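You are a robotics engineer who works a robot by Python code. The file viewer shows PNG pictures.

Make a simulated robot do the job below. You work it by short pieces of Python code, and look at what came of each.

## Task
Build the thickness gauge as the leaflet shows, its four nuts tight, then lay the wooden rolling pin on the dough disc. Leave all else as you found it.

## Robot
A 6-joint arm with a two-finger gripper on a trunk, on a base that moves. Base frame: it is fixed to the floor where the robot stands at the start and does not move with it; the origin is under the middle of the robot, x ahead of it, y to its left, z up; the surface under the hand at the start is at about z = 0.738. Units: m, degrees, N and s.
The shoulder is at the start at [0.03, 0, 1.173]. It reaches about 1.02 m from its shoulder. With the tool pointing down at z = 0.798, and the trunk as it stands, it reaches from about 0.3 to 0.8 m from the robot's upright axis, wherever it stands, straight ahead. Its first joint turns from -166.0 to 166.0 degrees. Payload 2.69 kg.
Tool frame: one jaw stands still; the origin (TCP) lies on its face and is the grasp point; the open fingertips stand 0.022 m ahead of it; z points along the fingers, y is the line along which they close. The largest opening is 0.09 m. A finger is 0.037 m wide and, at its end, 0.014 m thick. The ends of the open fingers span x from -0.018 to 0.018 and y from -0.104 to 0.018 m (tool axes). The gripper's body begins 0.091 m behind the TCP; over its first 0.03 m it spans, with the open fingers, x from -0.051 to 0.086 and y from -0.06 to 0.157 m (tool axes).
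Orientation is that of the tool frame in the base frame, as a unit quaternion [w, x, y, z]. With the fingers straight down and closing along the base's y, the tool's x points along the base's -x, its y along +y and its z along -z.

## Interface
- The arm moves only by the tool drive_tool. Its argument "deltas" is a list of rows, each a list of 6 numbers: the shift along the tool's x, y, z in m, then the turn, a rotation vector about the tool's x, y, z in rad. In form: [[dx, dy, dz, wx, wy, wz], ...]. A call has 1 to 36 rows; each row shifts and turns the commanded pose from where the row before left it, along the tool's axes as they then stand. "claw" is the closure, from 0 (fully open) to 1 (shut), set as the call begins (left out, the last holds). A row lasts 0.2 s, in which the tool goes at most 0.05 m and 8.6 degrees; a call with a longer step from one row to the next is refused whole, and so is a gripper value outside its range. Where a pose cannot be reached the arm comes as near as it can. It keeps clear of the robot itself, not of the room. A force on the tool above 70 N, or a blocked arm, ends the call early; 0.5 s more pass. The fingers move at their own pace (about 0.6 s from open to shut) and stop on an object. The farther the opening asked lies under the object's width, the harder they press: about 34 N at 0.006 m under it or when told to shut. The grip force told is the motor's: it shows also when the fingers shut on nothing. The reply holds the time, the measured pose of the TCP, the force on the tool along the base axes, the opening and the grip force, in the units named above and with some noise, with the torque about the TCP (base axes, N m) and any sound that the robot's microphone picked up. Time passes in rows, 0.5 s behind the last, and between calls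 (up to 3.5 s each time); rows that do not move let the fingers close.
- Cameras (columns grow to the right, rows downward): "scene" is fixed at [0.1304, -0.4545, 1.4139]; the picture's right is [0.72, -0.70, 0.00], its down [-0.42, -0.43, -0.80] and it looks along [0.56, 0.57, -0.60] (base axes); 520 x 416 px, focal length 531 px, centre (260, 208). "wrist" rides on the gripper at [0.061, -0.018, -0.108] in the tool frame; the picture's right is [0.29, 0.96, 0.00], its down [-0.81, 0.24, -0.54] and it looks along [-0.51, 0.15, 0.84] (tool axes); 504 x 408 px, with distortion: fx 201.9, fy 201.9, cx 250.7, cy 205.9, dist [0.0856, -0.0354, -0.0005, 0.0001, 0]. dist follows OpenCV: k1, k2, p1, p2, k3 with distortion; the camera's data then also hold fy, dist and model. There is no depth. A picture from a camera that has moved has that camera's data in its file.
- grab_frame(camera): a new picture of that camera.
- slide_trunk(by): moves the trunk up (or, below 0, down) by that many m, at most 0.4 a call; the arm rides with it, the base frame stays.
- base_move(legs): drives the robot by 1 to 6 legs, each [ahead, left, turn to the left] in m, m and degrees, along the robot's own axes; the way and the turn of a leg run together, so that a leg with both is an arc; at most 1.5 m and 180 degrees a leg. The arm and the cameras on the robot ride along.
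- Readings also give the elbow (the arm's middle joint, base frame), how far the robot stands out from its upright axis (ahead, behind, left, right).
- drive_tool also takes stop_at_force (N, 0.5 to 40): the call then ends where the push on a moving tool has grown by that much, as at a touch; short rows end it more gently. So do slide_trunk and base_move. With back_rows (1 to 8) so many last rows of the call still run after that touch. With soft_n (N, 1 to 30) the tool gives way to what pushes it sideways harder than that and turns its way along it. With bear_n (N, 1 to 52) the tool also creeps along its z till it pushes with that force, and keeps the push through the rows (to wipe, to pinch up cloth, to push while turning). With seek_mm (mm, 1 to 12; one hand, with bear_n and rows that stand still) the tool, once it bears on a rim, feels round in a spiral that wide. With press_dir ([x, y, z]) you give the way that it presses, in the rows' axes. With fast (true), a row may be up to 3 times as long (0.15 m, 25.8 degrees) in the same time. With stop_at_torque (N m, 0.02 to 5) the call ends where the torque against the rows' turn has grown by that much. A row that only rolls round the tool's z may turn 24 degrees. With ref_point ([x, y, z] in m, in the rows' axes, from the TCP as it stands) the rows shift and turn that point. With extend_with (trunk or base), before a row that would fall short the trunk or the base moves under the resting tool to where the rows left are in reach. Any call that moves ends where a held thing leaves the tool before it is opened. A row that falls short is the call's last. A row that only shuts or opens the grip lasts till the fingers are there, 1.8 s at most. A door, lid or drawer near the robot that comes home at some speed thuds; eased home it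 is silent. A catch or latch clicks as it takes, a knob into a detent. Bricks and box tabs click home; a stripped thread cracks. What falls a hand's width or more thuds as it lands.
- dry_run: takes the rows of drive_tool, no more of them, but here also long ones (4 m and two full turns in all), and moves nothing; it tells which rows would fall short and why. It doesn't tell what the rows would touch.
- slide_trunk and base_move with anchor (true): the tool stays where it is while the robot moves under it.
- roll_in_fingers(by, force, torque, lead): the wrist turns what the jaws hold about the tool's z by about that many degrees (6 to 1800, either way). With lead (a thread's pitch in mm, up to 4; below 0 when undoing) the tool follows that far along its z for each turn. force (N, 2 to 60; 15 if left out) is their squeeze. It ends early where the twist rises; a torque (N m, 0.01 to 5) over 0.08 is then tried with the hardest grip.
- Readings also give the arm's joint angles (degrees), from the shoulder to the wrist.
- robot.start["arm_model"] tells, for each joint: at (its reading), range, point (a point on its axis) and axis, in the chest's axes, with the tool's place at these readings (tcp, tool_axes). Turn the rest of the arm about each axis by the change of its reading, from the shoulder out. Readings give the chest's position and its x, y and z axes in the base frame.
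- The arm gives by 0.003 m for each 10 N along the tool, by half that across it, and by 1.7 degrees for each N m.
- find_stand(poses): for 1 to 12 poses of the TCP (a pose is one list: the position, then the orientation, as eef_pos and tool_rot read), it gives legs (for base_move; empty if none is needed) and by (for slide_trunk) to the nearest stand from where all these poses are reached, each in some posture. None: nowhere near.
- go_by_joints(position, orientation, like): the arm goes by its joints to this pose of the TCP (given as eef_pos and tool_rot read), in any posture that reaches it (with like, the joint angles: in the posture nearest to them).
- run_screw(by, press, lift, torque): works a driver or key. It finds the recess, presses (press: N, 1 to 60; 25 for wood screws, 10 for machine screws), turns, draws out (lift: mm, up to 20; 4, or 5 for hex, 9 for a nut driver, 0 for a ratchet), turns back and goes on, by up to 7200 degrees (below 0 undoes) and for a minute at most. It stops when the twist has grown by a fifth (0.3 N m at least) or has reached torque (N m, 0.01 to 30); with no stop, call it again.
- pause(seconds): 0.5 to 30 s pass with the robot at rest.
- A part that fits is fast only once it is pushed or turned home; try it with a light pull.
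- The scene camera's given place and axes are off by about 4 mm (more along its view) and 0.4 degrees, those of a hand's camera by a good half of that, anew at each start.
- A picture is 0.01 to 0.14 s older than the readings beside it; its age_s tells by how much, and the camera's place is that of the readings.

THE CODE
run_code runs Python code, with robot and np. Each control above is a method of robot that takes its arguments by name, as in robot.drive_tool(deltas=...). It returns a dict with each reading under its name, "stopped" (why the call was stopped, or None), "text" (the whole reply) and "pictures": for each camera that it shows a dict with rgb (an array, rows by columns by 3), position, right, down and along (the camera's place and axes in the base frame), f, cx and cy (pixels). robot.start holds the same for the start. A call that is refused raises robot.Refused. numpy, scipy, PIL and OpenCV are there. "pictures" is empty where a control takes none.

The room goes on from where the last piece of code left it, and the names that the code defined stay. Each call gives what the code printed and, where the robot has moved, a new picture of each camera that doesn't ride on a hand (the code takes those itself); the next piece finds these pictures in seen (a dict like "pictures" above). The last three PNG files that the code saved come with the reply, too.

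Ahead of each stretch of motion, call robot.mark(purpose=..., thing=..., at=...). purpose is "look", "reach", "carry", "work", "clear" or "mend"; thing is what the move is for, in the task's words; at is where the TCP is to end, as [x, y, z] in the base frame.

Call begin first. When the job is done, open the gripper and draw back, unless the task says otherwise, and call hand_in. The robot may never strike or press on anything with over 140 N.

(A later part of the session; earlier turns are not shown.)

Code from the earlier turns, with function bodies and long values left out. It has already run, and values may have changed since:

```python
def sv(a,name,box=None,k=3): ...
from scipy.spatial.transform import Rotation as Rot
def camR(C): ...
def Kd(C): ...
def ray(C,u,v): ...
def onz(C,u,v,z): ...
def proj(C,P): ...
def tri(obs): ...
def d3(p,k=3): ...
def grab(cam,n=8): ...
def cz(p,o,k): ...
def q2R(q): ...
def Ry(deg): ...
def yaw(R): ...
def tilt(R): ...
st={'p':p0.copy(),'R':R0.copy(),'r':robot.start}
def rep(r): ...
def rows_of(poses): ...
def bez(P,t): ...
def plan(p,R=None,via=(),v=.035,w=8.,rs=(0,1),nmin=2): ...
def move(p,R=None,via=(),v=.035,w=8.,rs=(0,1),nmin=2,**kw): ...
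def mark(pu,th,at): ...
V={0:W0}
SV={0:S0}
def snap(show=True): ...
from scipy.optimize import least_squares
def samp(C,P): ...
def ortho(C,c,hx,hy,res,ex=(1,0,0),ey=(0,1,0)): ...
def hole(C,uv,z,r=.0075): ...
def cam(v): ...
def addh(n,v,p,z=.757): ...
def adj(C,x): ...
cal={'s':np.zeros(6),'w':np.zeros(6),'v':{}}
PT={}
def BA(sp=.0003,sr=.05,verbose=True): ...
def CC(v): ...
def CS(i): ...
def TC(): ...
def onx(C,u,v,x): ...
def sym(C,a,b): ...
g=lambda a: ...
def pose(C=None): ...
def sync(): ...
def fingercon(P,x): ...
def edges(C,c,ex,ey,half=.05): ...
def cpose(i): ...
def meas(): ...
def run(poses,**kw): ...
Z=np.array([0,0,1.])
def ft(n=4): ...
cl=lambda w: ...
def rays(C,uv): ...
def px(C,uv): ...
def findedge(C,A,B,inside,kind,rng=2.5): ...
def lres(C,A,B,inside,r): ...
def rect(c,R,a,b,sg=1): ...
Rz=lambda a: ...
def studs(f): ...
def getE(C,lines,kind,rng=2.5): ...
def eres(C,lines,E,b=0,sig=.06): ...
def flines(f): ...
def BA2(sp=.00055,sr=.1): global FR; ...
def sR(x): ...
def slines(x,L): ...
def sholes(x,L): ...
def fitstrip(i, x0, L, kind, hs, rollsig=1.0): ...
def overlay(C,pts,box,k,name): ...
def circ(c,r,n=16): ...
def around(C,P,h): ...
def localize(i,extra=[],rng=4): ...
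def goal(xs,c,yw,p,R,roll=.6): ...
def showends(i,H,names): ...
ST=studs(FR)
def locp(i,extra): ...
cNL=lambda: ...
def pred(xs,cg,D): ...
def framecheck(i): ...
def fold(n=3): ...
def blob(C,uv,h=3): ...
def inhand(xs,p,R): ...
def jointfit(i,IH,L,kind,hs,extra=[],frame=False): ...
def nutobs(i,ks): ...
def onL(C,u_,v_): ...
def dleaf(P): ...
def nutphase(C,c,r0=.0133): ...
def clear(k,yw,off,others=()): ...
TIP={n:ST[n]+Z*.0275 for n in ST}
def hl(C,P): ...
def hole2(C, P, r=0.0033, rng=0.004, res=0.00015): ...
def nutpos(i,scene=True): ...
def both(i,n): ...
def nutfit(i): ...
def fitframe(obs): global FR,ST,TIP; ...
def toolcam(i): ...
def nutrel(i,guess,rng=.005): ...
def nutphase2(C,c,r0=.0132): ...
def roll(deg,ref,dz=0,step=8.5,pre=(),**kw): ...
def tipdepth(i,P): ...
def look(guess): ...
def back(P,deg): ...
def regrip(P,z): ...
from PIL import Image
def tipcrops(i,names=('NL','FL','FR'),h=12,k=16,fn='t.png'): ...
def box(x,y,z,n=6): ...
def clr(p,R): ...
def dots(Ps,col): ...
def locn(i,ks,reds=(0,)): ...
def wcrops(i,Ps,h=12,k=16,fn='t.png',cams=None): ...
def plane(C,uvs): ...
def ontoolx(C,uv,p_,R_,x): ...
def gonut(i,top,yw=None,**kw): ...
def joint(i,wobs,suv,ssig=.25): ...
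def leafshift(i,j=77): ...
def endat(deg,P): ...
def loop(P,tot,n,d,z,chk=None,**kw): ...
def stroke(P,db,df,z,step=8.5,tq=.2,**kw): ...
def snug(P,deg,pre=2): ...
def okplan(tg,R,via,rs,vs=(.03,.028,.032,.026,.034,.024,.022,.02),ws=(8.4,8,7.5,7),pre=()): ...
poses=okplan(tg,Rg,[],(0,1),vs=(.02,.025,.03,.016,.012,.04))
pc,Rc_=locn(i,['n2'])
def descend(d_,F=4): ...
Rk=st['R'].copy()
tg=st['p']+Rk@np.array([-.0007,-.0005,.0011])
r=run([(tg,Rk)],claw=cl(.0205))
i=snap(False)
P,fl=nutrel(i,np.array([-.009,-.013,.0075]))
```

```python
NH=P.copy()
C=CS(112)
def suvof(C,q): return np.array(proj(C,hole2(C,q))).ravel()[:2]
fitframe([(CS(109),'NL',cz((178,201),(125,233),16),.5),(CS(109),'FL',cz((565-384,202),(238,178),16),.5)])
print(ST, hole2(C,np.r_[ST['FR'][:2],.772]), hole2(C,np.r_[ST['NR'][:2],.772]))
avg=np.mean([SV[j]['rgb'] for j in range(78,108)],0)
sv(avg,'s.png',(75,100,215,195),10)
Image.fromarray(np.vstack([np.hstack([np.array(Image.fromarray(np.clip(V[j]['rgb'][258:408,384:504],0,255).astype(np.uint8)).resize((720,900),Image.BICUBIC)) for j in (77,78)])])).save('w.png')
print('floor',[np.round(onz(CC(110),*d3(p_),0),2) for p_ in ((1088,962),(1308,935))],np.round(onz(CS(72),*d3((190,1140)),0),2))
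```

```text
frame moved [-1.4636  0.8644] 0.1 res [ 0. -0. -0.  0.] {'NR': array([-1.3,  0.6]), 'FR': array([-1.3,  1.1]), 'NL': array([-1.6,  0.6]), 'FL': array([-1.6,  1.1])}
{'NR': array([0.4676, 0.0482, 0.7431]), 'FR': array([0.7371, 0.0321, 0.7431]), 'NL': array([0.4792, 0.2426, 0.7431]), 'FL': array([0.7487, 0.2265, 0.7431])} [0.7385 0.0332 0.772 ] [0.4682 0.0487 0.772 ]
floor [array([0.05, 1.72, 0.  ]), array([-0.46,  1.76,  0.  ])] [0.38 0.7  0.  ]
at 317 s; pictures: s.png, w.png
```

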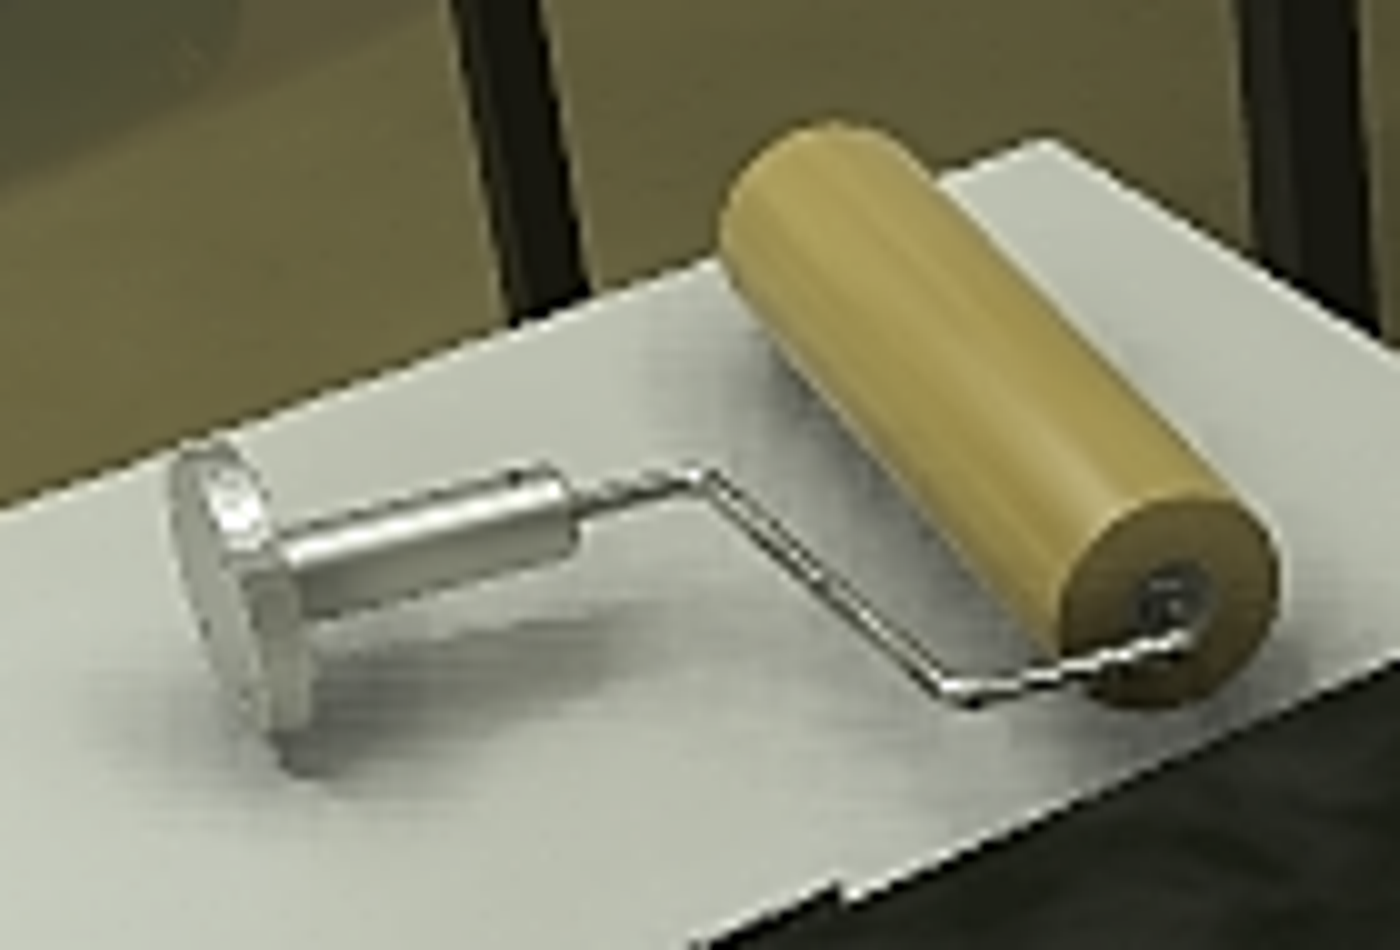

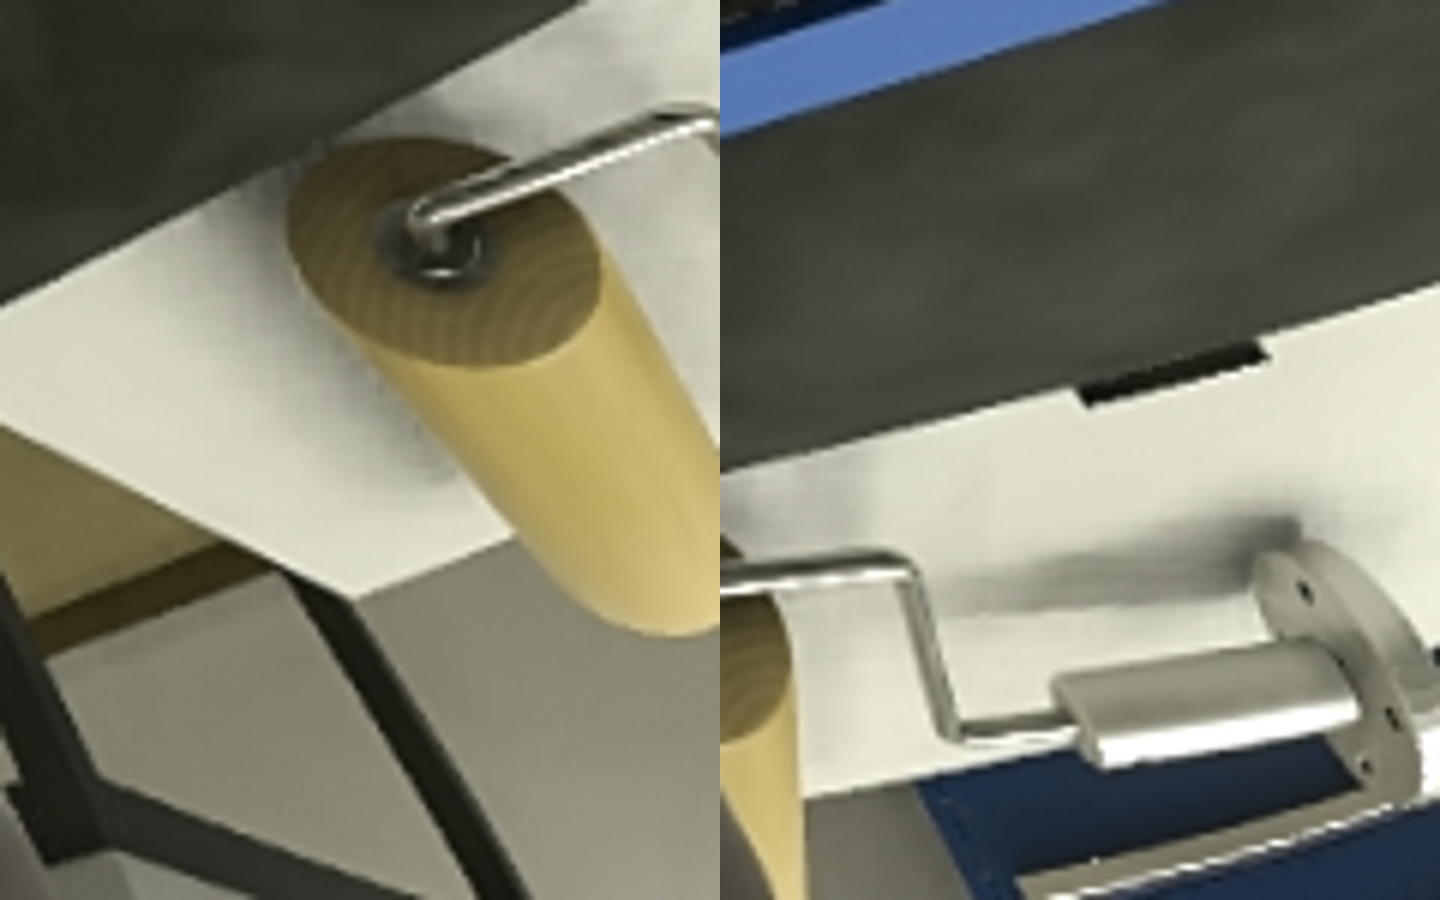

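```python
Cs=CS(90); s10=lambda p_:cz(p_,(75,100),10); w6=lambda p_:cz(p_,(384,258),6); w6b=lambda p_:cz((p_[0]-720,p_[1]),(384,258),6)
RP={}
RP['endc']=tri([(Cs,*s10((1170,603))),(CC(77),*w6((436,250))),(CC(78),*d3((1122,1080))),(CC(73),*d3((1295,1135)))])
RP['b1']=tri([(Cs,*s10((1190,638))),(CC(77),*w6((420,218))),(CC(78),*d3((1118,1067)))])
RP['b2']=tri([(Cs,*s10((958,697))),(CC(77),*w6((692,115))),(CC(78),*w6b((900,562))),(CC(73),*d3((1385,1092)))])
RP['b3']=tri([(Cs,*s10((700,475))),(CC(78),*w6b((948,735)))])
RP['h1']=tri([(Cs,*s10((562,508))),(CC(78),*w6b((1075,722)))])
for k,v in RP.items(): print(k,v)
RP={k:v[0] for k,v in RP.items()}
print('far',onz(Cs,*s10((822,220)),RP['endc'][2]),'flange',onz(Cs,*s10((222,595)),.778))
print('table',[onz(Cs,*s10(p_),.738) for p_ in ((1045,138),(0,512))], onz(CS(72),*d3((0,640)),.738), onz(CS(72),*d3((440,1200)),.738))
def quat(R): q=Rot.from_matrix(R).as_quat(); return [float(q[3]),*map(float,q[:3])]
def PS(p,R): return [*map(float,p),*quat(R)]
ps=[PS(np.r_[ST['FL'][:2],.78]+Ry(y_)[:,1]*.017,Ry(y_)) for y_ in (120,0,-70,-132)]
print(robot.find_stand(poses=ps)['text'])
ps+=[PS([.76,.49,z_],Ry(75)) for z_ in (.77,.87)]+[PS([.345,-.2,.77],Ry(119))]
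print(robot.find_stand(poses=ps)['text'])
```

```text
endc (array([0.7565, 0.4343, 0.7507]), [array([ 0.1, -0. ]), array([-1. , -0.4]), array([0.6, 0.6]), array([ 0.2, -0.1])])
b1 (array([0.753 , 0.4232, 0.7482]), [array([-0.1, -0.3]), array([-1.6, -0.2]), array([1., 0.])])
b2 (array([0.6953, 0.4355, 0.7519]), [array([-0.2, -0.3]), array([0.6, 0.4]), array([0.6, 0.6]), array([-1.7, -1.3])])
b3 (array([0.71  , 0.5617, 0.7514]), [array([-0.,  0.]), array([-0. ,  0.1])])
h1 (array([0.6758, 0.5697, 0.7529]), [array([ 0., -0.]), array([-0., -0.])])
far [0.8098 0.653  0.7507] flange [0.5784 0.5517 0.778 ]
table [array([0.8953, 0.671 , 0.738 ]), array([0.5873, 0.6893, 0.738 ])] [0.3493 0.5658 0.738 ] [ 0.3198 -0.02    0.738 ]
legs: [[0.15, 0.225, 0.0]]
by: 0.0
legs: [[0.15, 0.3, 0.0]]
by: 0.0
at 317 s; pictures: scene
```

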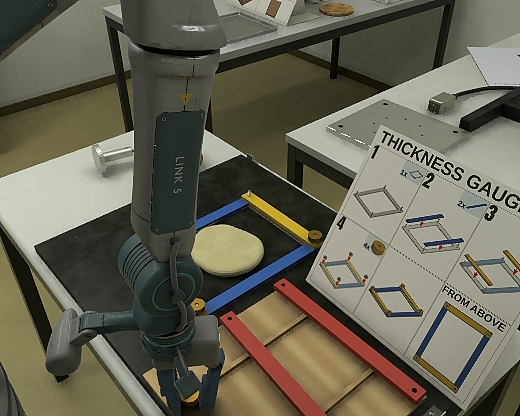

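```python
p0_=st['p'].copy(); tg=np.array([.52,-.106,.835])
poses=okplan(tg,Ry(52),[p0_+Z*.07,np.array([.42,-.0845,.835])],(0,1),vs=(.035,.03,.04,.028,.032))
print(np.round([np.hypot(p_[0]-.03,p_[1]) for p_,_ in poses],3),np.round([p_[2] for p_,_ in poses],3),clr(tg,Ry(52)))
mark('carry','nut',tg); r=run(poses); print(r['joint angles'])
if 'out of reach' not in r['text'] and not r['stopped']:
    mark('carry','nut',tg+np.array([.04,.36,0]))
    r=robot.base_move(legs=[[.04,.36,0]]); print(r['text'])
i=snap(True); print(nutrel(i,NH))
```

```text
ok 0.035 8.4 9
[0.323 0.329 0.35  0.379 0.409 0.44  0.471 0.491 0.501] [0.778 0.798 0.819 0.829 0.833 0.835 0.835 0.835 0.835] {'motor': 146, 'cam': 196, 'brk': 164, 'body': 247, 'fing': 96}
t 319.9 p [ 0.5193 -0.104   0.8357] yaw 52.46 tilt [-0.   -0.26] F [0.5, 0.0, -0.1] T [0.0, 0.0, -0.01] w 0.0256 32.2 stop: None
   > joints allow a turn about the tool's z of: [230.0, -110.0]
  cmd [ 0.52  -0.106  0.835] meas-cmd [-0.59  2.24  0.61  0.01 -0.26  0.41]
[12.0, 48.2, 0.0, 111.5, 0.1, 19.8, -64.6]
clock: 322.3
eef_pos: [0.5607, 0.249, 0.8349]
tool_rot: [0.002, -0.437, 0.899, -0.001]
wrist_force: [0.1, -0.8, -0.7]
torque: [0.04, -0.01, 0.03]
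gripper_width: 0.0256
finger_force: 32.4
joint angles: [12.1, 48.2, 0.0, 111.6, 0.2, 19.8, -64.7]
elbow: [0.3936, 0.2882, 1.414]
trunk travel left (down, up): [-0.242, 0.298]
robot x, y, heading: [0.0419, 0.3621, -0.7]
stands out: [0.58, 0.27, 0.27, 0.27]
chest position: [0.0467, 0.3587, 1.173]
chest axes: [[0.9999, -0.0113, -0.0033], [0.0113, 0.9999, 0.0011], [0.0033, -0.0012, 1.0]]
view 113 cam in tool [-0.2436  0.1645 -0.1078]
  nut in tool [ -9.25 -12.92   7.58] hole off [0. 0.] flat off 15.6 cost 55
(array([-0.0092, -0.0129,  0.0076]), np.float64(15.573015947999309))
at 322 s; pictures: scene, w.png
```

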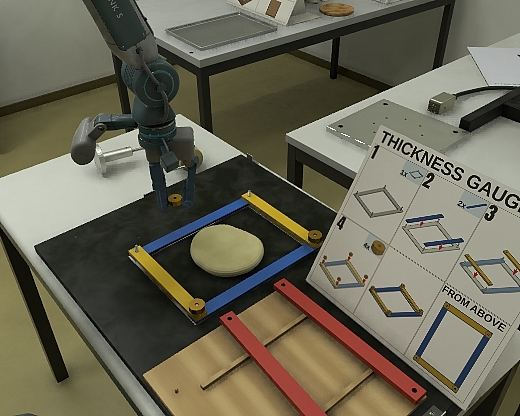

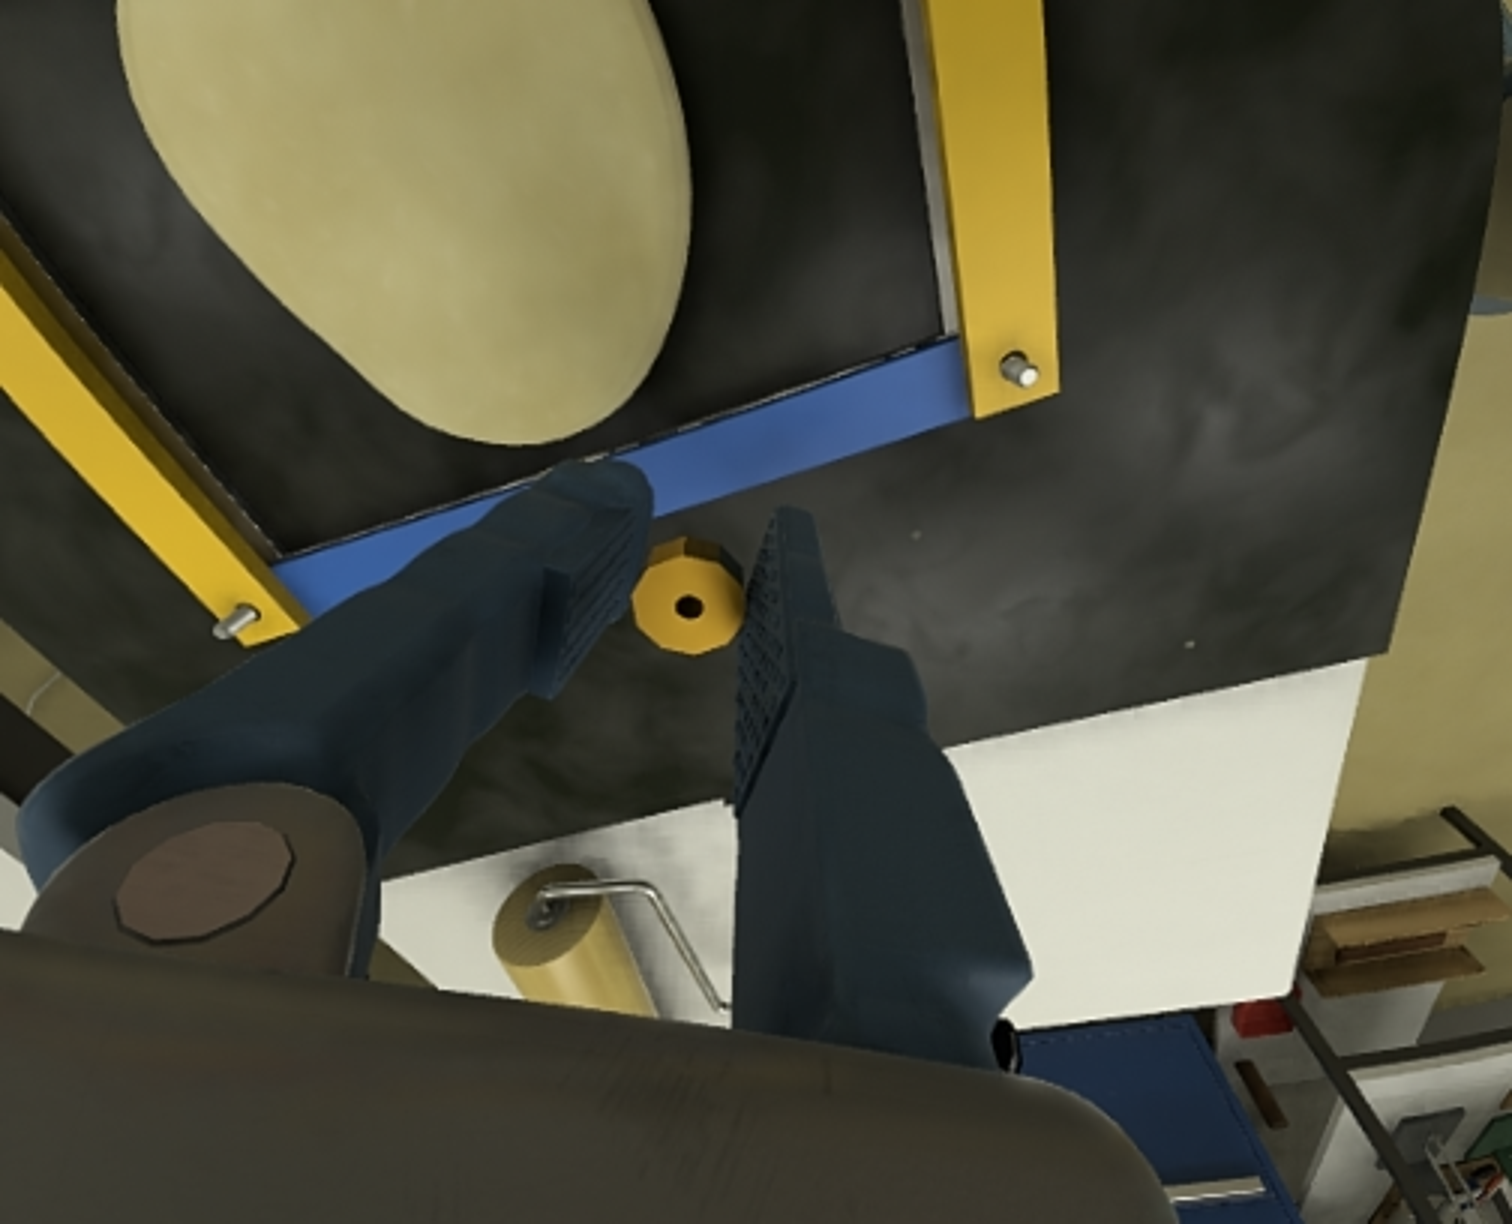

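```python
st['R']=Ry(51.45); pm,Rm=meas(); st['p']=pm-np.array([-.0006,.0022,.0006])
print([onz(CC(113),*d3(p_),TIP[n][2])-TIP[n] for n,p_ in (('NL',(1027,377)),('FL',(222,631)))])
nt=pm+Rm@NH; print(hole2(CS(113),nt)-nt)
Rp=Ry(50); tg=TIP['FL']+Z*.051-Rp@NH
mark('carry','nut',tg)
r=move(tg,Rp,v=.04); print(r['joint angles'])
i=snap(True); P,fl=nutrel(i,NH)
pm,Rm=pose(CC(i)); nt=pm+Rm@NH
print(wcrops(i,[(CC(i),V[i]['rgb'],TIP['FL']),(CS(i),SV[i]['rgb'],nt),(CS(i),SV[i]['rgb'],TIP['FL'])]))
```

```text
cmd [ 0.52  -0.106  0.835] meas-cmd [ 20.09 178.17   0.93   0.02  -0.31   0.31]
[array([0.0007, 0.0027, 0.    ]), array([-0.0006,  0.0024,  0.    ])]
[0.0024 0.0029 0.    ]
t 324.6 p [0.7514 0.4088 0.8313] yaw 50.16 tilt [-0.06 -0.15] F [-0.7, -0.1, -0.6] T [0.01, 0.04, -0.01] w 0.0256 32.1 stop: None
   > joints allow a turn about the tool's z of: [210.0, -120.0]
  cmd [0.7328 0.2277 0.8293] meas-cmd [ 19.23 181.19   1.91  -0.22  -0.14   0.12]
[-5.0, 64.8, 0.0, 70.3, -0.2, 44.5, -45.7]
view 114 cam in tool [ 0.0596 -0.0187 -0.1076]
  nut in tool [ -9.5  -12.93   8.09] hole off [0. 0.] flat off 15.8 cost 100
[(131, -87), (189, 122), (237, 178)]
at 325 s; pictures: scene, w.png, t.png
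```

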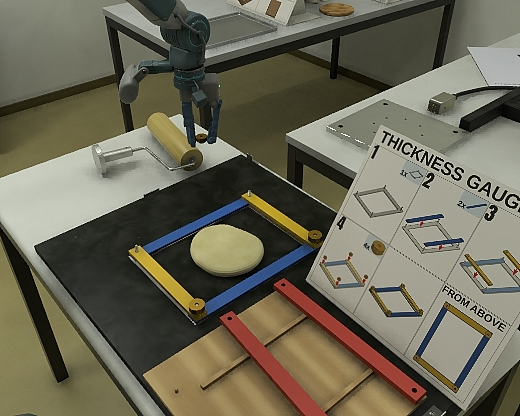

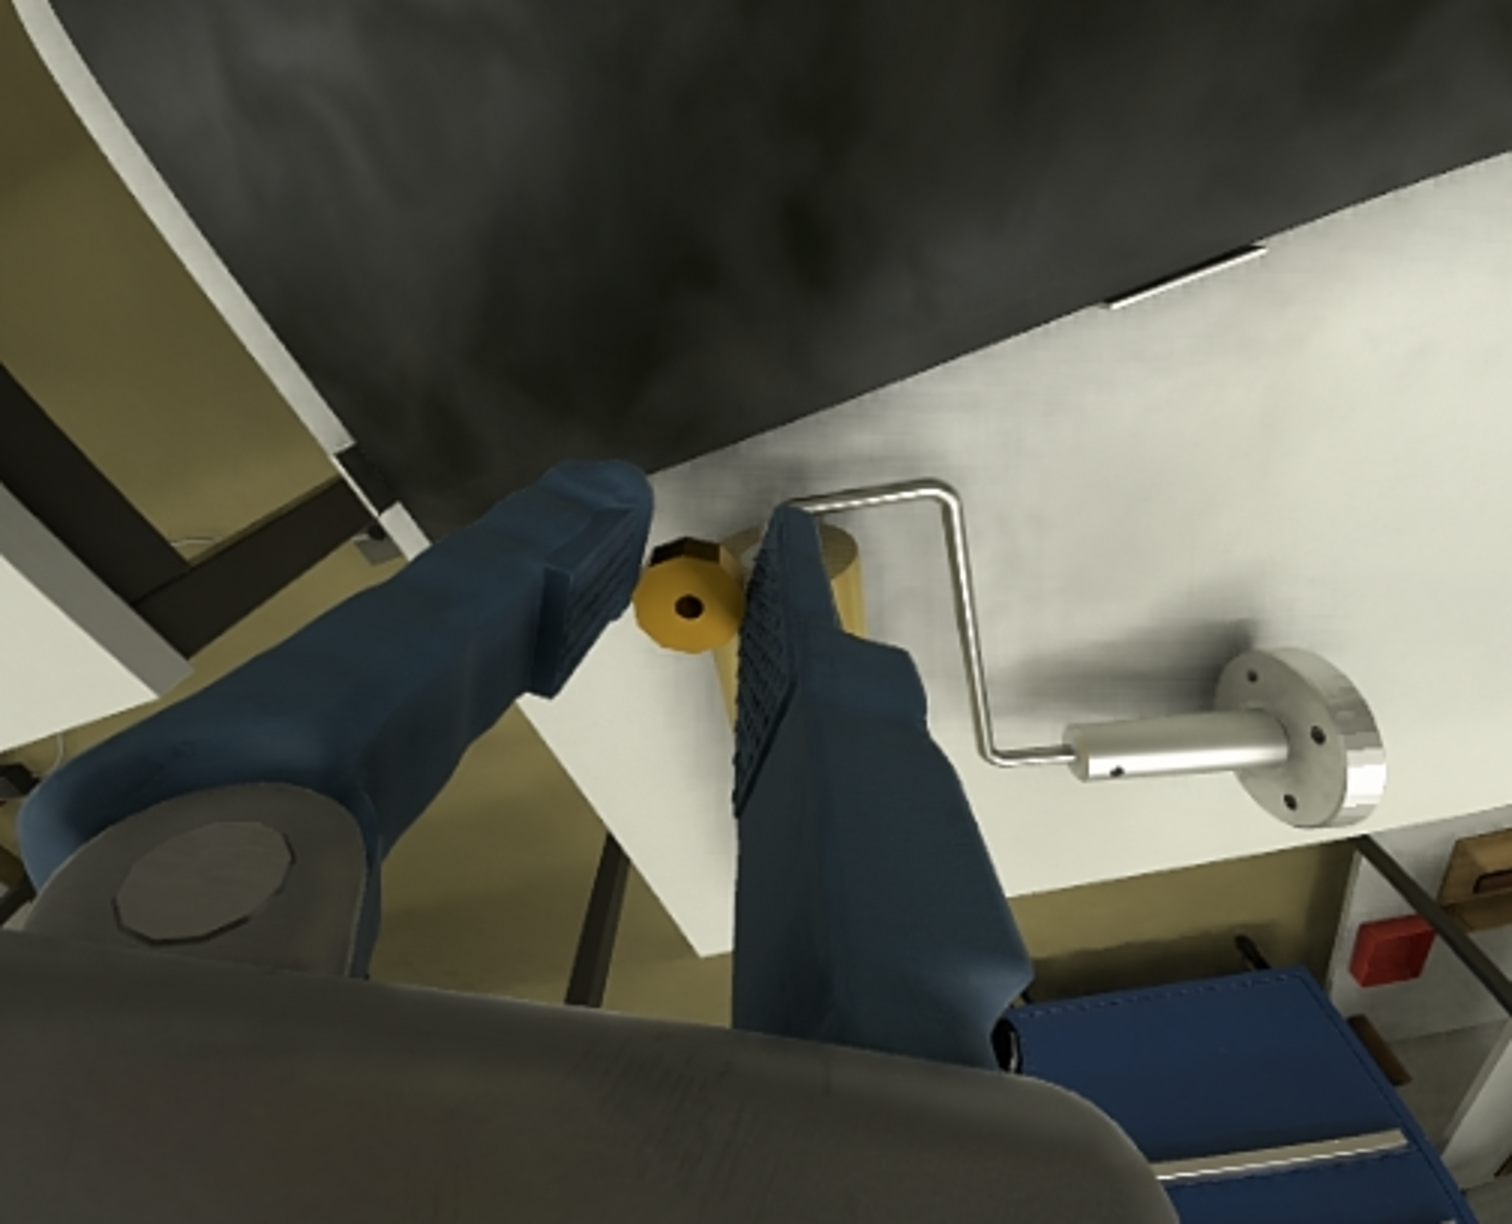

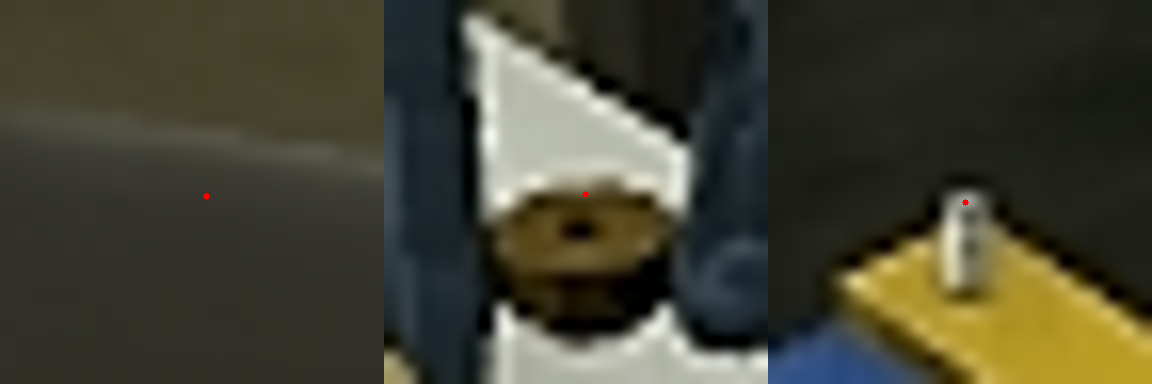

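```python
pm,Rm=meas(); st['p']=pm-np.array([0,.0025,.0012]); print(st['p'])
mark('mend','nut',tg)
r=move(tg,Rp,v=.04); print(r['joint angles'])
i=snap(True); P,fl=nutrel(i,NH)
pm,Rm=pose(CC(i)); nt=pm+Rm@NH
print(wcrops(i,[(CC(i),V[i]['rgb'],TIP['FL']),(CS(i),SV[i]['rgb'],nt),(CS(i),SV[i]['rgb'],TIP['FL'])]))
```

```text
cmd [0.7328 0.2277 0.8293] meas-cmd [ 19.23 181.19   1.91  -0.22  -0.14   0.12]
[0.7521 0.4064 0.83  ]
t 326.5 p [0.7344 0.2265 0.8284] yaw 50.16 tilt [ 0.05 -0.1 ] F [-0.1, -0.1, 0.8] T [0.02, 0.01, 0.01] w 0.0256 32.0 stop: None
   > joints allow a turn about the tool's z of: [230.0, -110.0]
  cmd [0.7328 0.2277 0.8293] meas-cmd [ 1.56 -1.07 -0.97 -0.09 -0.14  0.17]
[10.5, 64.2, 0.0, 72.2, -0.1, 43.3, -61.4]
view 115 cam in tool [ 0.0605 -0.0176 -0.1076]
  nut in tool [ -9.33 -12.92   7.71] hole off [0. 0.] flat off 16.3 cost 53
[(224, 161), (238, 157), (237, 178)]
at 327 s; pictures: scene, w.png, t.png
```

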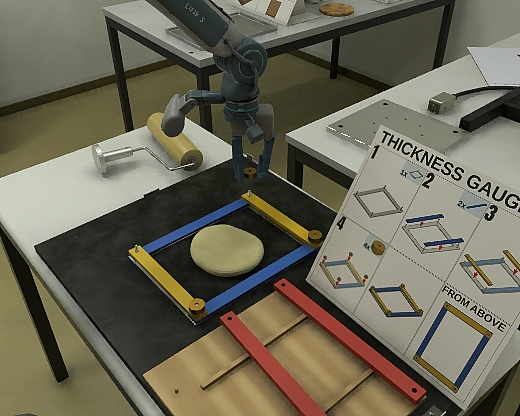

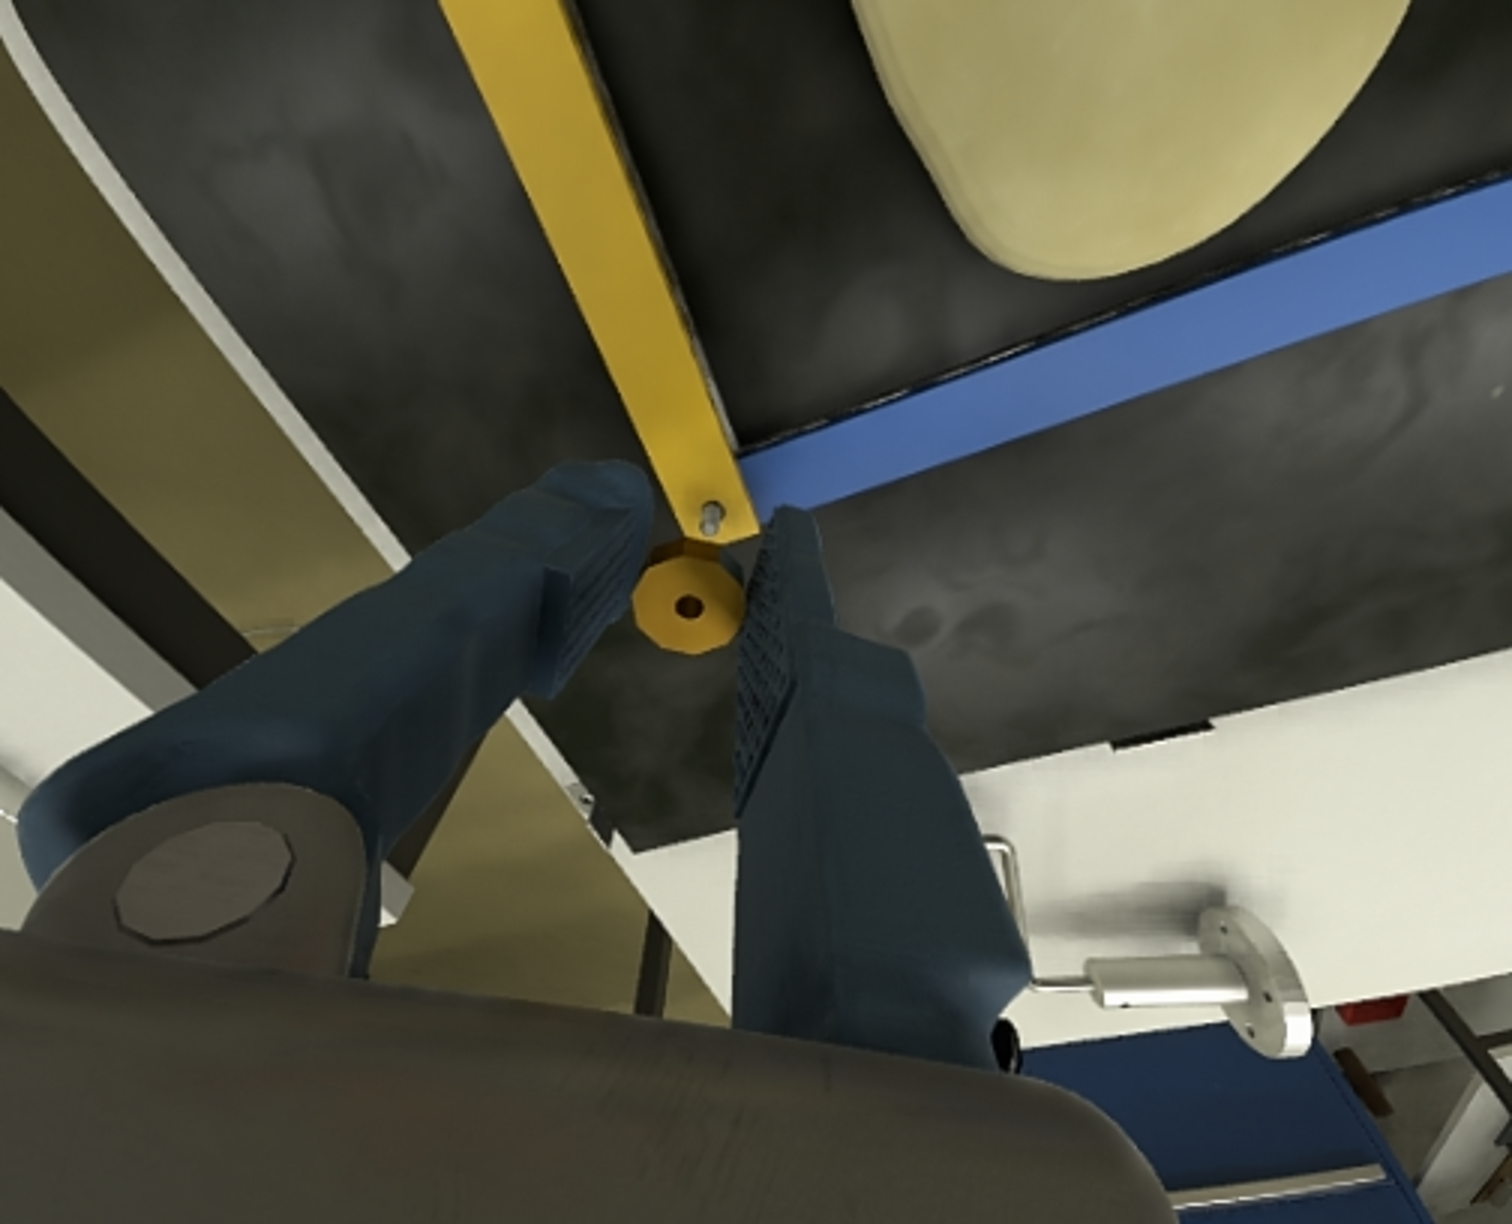

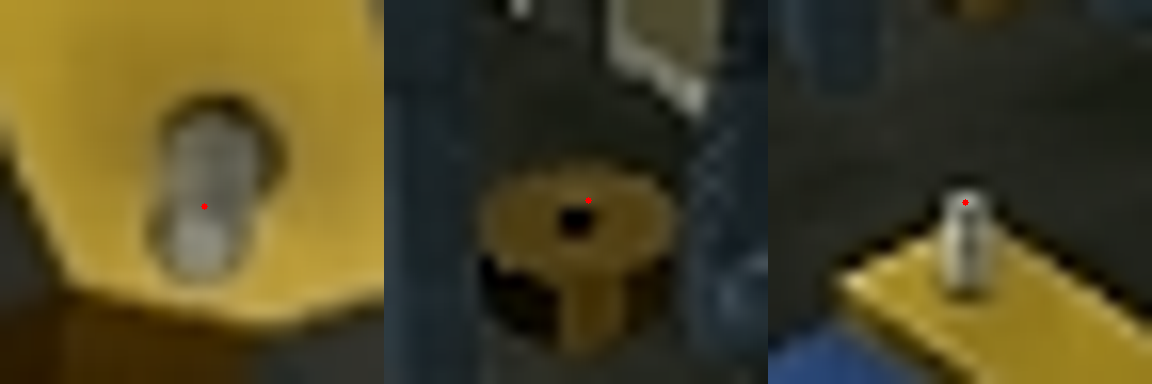

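```python
def joint(i,wobs,suv,ssig=.25,prior=(.003,.003,.0012),off=np.zeros(3)):
    C0=adj(V[i],np.zeros(6)) if False else CC(i); p1,R1_=pose(C0)
    def mk(x):
        dR=Rot.from_rotvec(x[3:]).as_matrix(); return p1+x[:3],dR@R1_,dR
    def f(x):
        p,R,dR=mk(x); res=[]
        for Pw,uv,sg in wobs:
            q=p1+dR.T@(Pw-p); res+=list((np.array(proj(C0,q)).ravel()[:2]-np.array(uv))/sg)
        if suv is not None: res+=list((np.array(proj(CS(i),p+R@NH)).ravel()[:2]-np.array(suv))/ssig)
        return np.r_[res,(x[:3]-off)/np.array(prior),x[3:]/np.radians(.15)]
    s_=least_squares(f,np.zeros(6),x_scale=1e-3); p,R,dR=mk(s_.x); print('joint',np.round(s_.fun,1),'off',np.round(s_.x[:3]*1e3,1))
    def back_(uv,z):
        o=p+dR@(np.array(C0['position'])-p1); d=dR@np.array(ray(C0,*uv)); return o+d*(z-o[2])/d[2]
    return p,R,back_
def gonut2(pc,Rc_,top,yw=None):
    Re=Rc_@st['R'].T; e=pc-st['p']; Rd=Ry(yw) if yw is not None else Rc_
    return top-Rd@NH-e,Re.T@Rd
pc,Rc_,bk=joint(115,[(TIP['FL'],cz((197,238),(224,161),16),.3),(np.r_[TIP['FL'][:2],.757],cz((213,155),(224,161),16),.6)],cz((193,220),(238,157),16))
print(pc+Rc_@NH-TIP['FL'],tilt(Rc_))
lmk=[bk(d3((738,457)),.749),bk(d3((1112,743)),.739),bk(d3((1211,722)),.739),bk(d3((636,853)),.739)]
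tg,Rt=gonut2(pc,Rc_,TIP['FL']+Z*.020,50)
mark('carry','nut',tg); r=move(tg,Rt,v=.01,stop_at_force=3)
i=snap(True); pm,Rm=pose(CC(i))
print(wcrops(i,[(CC(115),V[115]['rgb'],lmk[0]),(CC(i),V[i]['rgb'],lmk[0]),(CS(i),SV[i]['rgb'],TIP['FL']+Z*.02)]))
```

```text
joint [-0.9  0.3 -0.6 -1.   2.3 -0.8 -0.4 -0.3 -1.4 -0.4 -0.5 -0.1] off [-1.1 -0.9 -1.7]
[-0.0009 -0.0065  0.0535] [-0.0663 -0.2622]
t 328.4 p [0.736  0.2353 0.7983] yaw 50.16 tilt [ 0.05 -0.1 ] F [-0.5, 1.2, 0.0] T [0.01, -0.01, -0.02] w 0.0256 32.2 stop: None
   > joints allow a turn about the tool's z of: [230.0, -110.0]
  cmd [0.7337 0.2341 0.7959] meas-cmd [ 2.23  1.03  1.49 -0.11 -0.42  0.09]
view 116 cam in tool [ 0.061  -0.0179 -0.1059]
[(234, 138), (231, 140), (237, 170)]
at 328 s; pictures: scene, w.png, t.png
```

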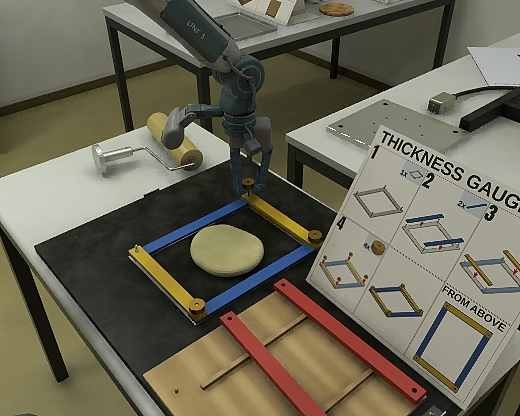

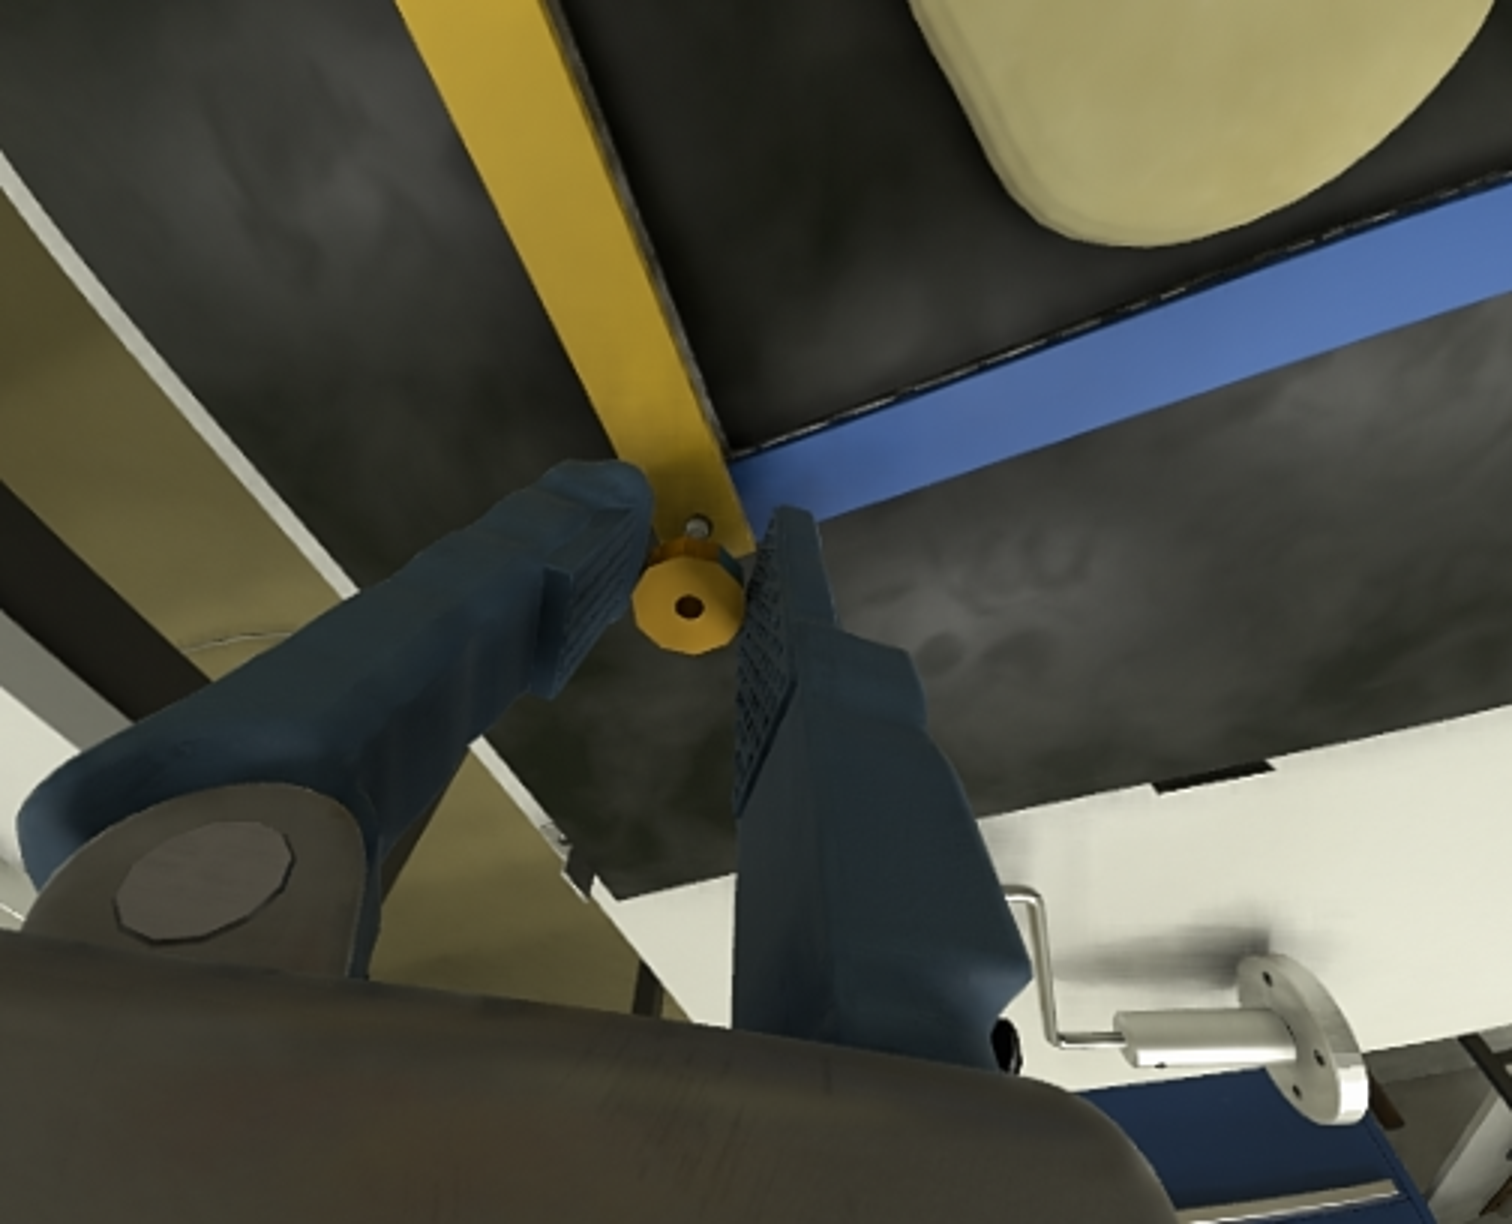

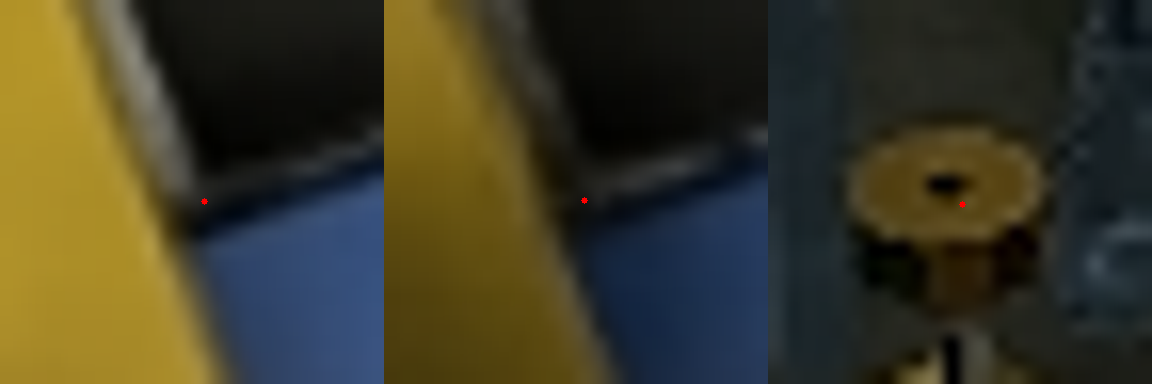

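```python
def tpose(i): return cpose(i) if i in cal['v'] else pose(V[i])
def joint(i,wobs,suv,ssig=.25,prior=(.003,.003,.0012),off=np.zeros(3)):
    C0=CC(i); p1,R1_=tpose(i)
    def mk(x):
        dR=Rot.from_rotvec(x[3:]).as_matrix(); return p1+x[:3],dR@R1_,dR
    def f(x):
        p,R,dR=mk(x); res=[]
        for Pw,uv,sg in wobs:
            q=p1+dR.T@(Pw-p); res+=list((np.array(proj(C0,q)).ravel()[:2]-np.array(uv))/sg)
        if suv is not None: res+=list((np.array(proj(CS(i),p+R@NH)).ravel()[:2]-np.array(suv))/ssig)
        return np.r_[res,(x[:3]-off)/np.array(prior),x[3:]/np.radians(.15)]
    s_=least_squares(f,np.zeros(6),x_scale=1e-3); p,R,dR=mk(s_.x); print('joint',np.round(s_.fun,1),'off',np.round(s_.x[:3]*1e3,1))
    def back_(uv,z):
        o=p+dR@(np.array(C0['position'])-p1); d=dR@np.array(ray(C0,*uv)); return o+d*(z-o[2])/d[2]
    return p,R,back_
pc,Rc_,bk=joint(115,[(TIP['FL'],cz((197,238),(224,161),16),.3),(np.r_[TIP['FL'][:2],.757],cz((213,155),(224,161),16),.6)],cz((193,220),(238,157),16))
print(pc+Rc_@NH-TIP['FL'],tilt(Rc_))
lmk=[bk(cz((192,243),(234,138),16),.749),bk(cz((220,155),(224,161),16),.757),bk(d3((1112,743)),.739),bk(d3((1211,722)),.739),bk(d3((636,853)),.739)]
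print(wcrops(116,[(CC(115),V[115]['rgb'],lmk[1]),(CC(116),V[116]['rgb'],lmk[1])]))
pc,Rc_,bk2=joint(116,[(lmk[0],cz((570-384,246),(231,140),16),.4),(lmk[1],d3((698,527)),.4),(lmk[2],d3((1151,785)),1),(lmk[3],d3((1270,761)),1),(lmk[4],d3((617,900)),1)],cz((945-768,184),(237,170),16))
print(pc+Rc_@NH-TIP['FL'],tilt(Rc_),pc-st['p'])
```

```text
joint [ 0.4  0.3 -0.  -0.8 -0.7  0.3 -0.4 -0.7  0.5  0.   0.2  0. ] off [-1.3 -2.   0.6]
[ 0.0003 -0.0029  0.0506] [-0.0886 -0.1152]
[(226, 156), (221, 162)]
joint [-0.  -0.4  0.1  0.3  1.1 -0.2 -0.6  0.3  0.4  0.  -0.4  0.4 -0.4 -0.6  0.9  0.1  0.1  0.3] off [-1.3 -1.8  1. ]
[0.0018 0.0056 0.0193] [-0.0297 -0.1361] [ 0.0009 -0.0009  0.0016]
at 328 s; pictures: t.png
```

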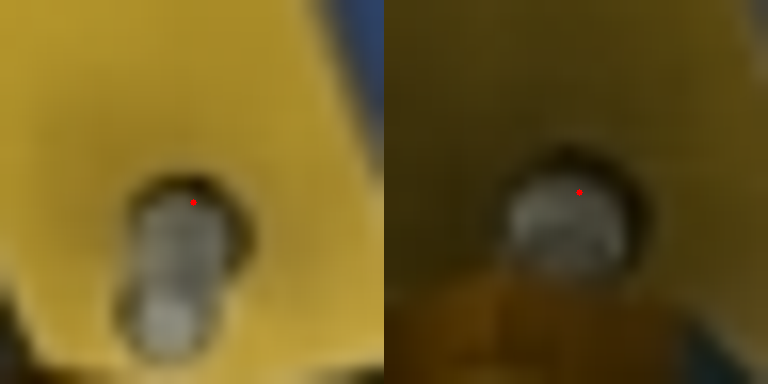

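```python
OFF=np.array([-.0013,-.0019,.0008])
tg,Rt=gonut2(pc,Rc_,TIP['FL']+Z*.0178)
mark('carry','nut',tg); r=move(tg,Rt,v=.004,stop_at_force=3)
i=snap(False)
print(wcrops(i,[(CC(i),V[i]['rgb'],lmk[0]-OFF),(CC(i),V[i]['rgb'],lmk[1]-OFF),(CC(i),V[i]['rgb'],lmk[4]-OFF),(CS(i),SV[i]['rgb'],TIP['FL']+Z*.0178)]))
```

```text
t 329.2 p [0.7328 0.23   0.796 ] yaw 50.16 tilt [ 0.05 -0.1 ] F [-0.2, -1.0, -0.5] T [0.02, -0.02, 0.0] w 0.0256 32.4 stop: None
   > joints allow a turn about the tool's z of: [230.0, -110.0]
  cmd [0.7319 0.2285 0.7944] meas-cmd [ 1.1   0.66  1.41 -0.23 -0.55  0.09]
view 117 cam in tool [ 0.0617 -0.0188 -0.1074]
[(231, 152), (221, 172), (195, 292), (237, 171)]
at 329 s; pictures: scene, t.png
```

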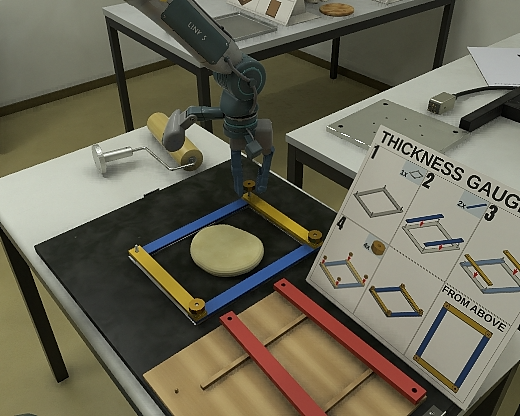

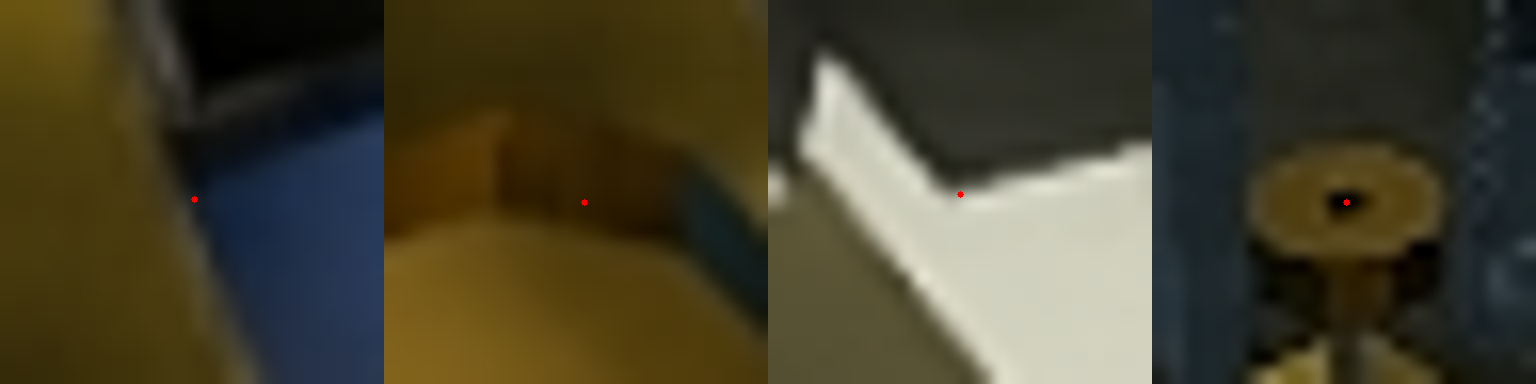

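```python
pc,Rc_,_=joint(117,[(lmk[0],cz((188,198),(231,152),16),.4),(lmk[4],cz((185,192),(195,292),16),1)],cz((1346-1152,201),(237,171),16),off=OFF,prior=(.001,.001,.001))
e_=pc+Rc_@NH-TIP['FL']; print(e_)
lat=-np.r_[e_[:2],0]*.7; p0_=st['p'].copy(); Rk=st['R'].copy(); h=e_[2]-.0037
zs=list(np.linspace(0,h-.002,7)[1:])+[h-.001,h]
mark('carry','nut',p0_+lat-Z*zs[-1])
r=run([(p0_+lat-Z*z_,Rk) for z_ in zs],stop_at_force=6)
i,P=look(NH); sv(np.clip(V[i]['rgb']*1.5,0,255),'w.png',(170,130,300,240),8)
```

```text
joint [ 0.2 -0.2  0.3 -0.1 -0.1  0.5 -0.3  0.   0.5 -0.1  0.1  0.1] off [-1.6 -1.9  1.3]
[-0.0012 -0.0012  0.0187]
t 331.5 p [0.7338 0.2311 0.7823] yaw 50.31 tilt [0. 0.] F [0.3, -0.7, 1.2] T [0.04, 0.11, 0.04] w 0.0256 32.5 stop: stopped in row 8: the force on the tool changed by as much as was asked; the commanded pose now lies on the row's line, as far along as the tool got
   > joints allow a turn about the tool's z of: [230.0, -110.0]
   > stopped in row 8: the force on the tool changed by as much as was asked; the commanded pose now lies on the row's line, as far along as the tool got
  cmd [0.7327 0.2294 0.7794] meas-cmd [ 1.4   1.68  3.48 -0.17 -0.36  0.19]
  cmd now [0.7327 0.2294 0.7829]
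view 118 cam in tool [ 0.0605 -0.0182 -0.1088]
  nut in tool [ -9.28 -12.96   7.8 ] hole off [ 0.   -0.15] flat off 16.2 cost 37
  top z 0.7751  tip depth 5.1
at 331 s; pictures: scene, w.png
```

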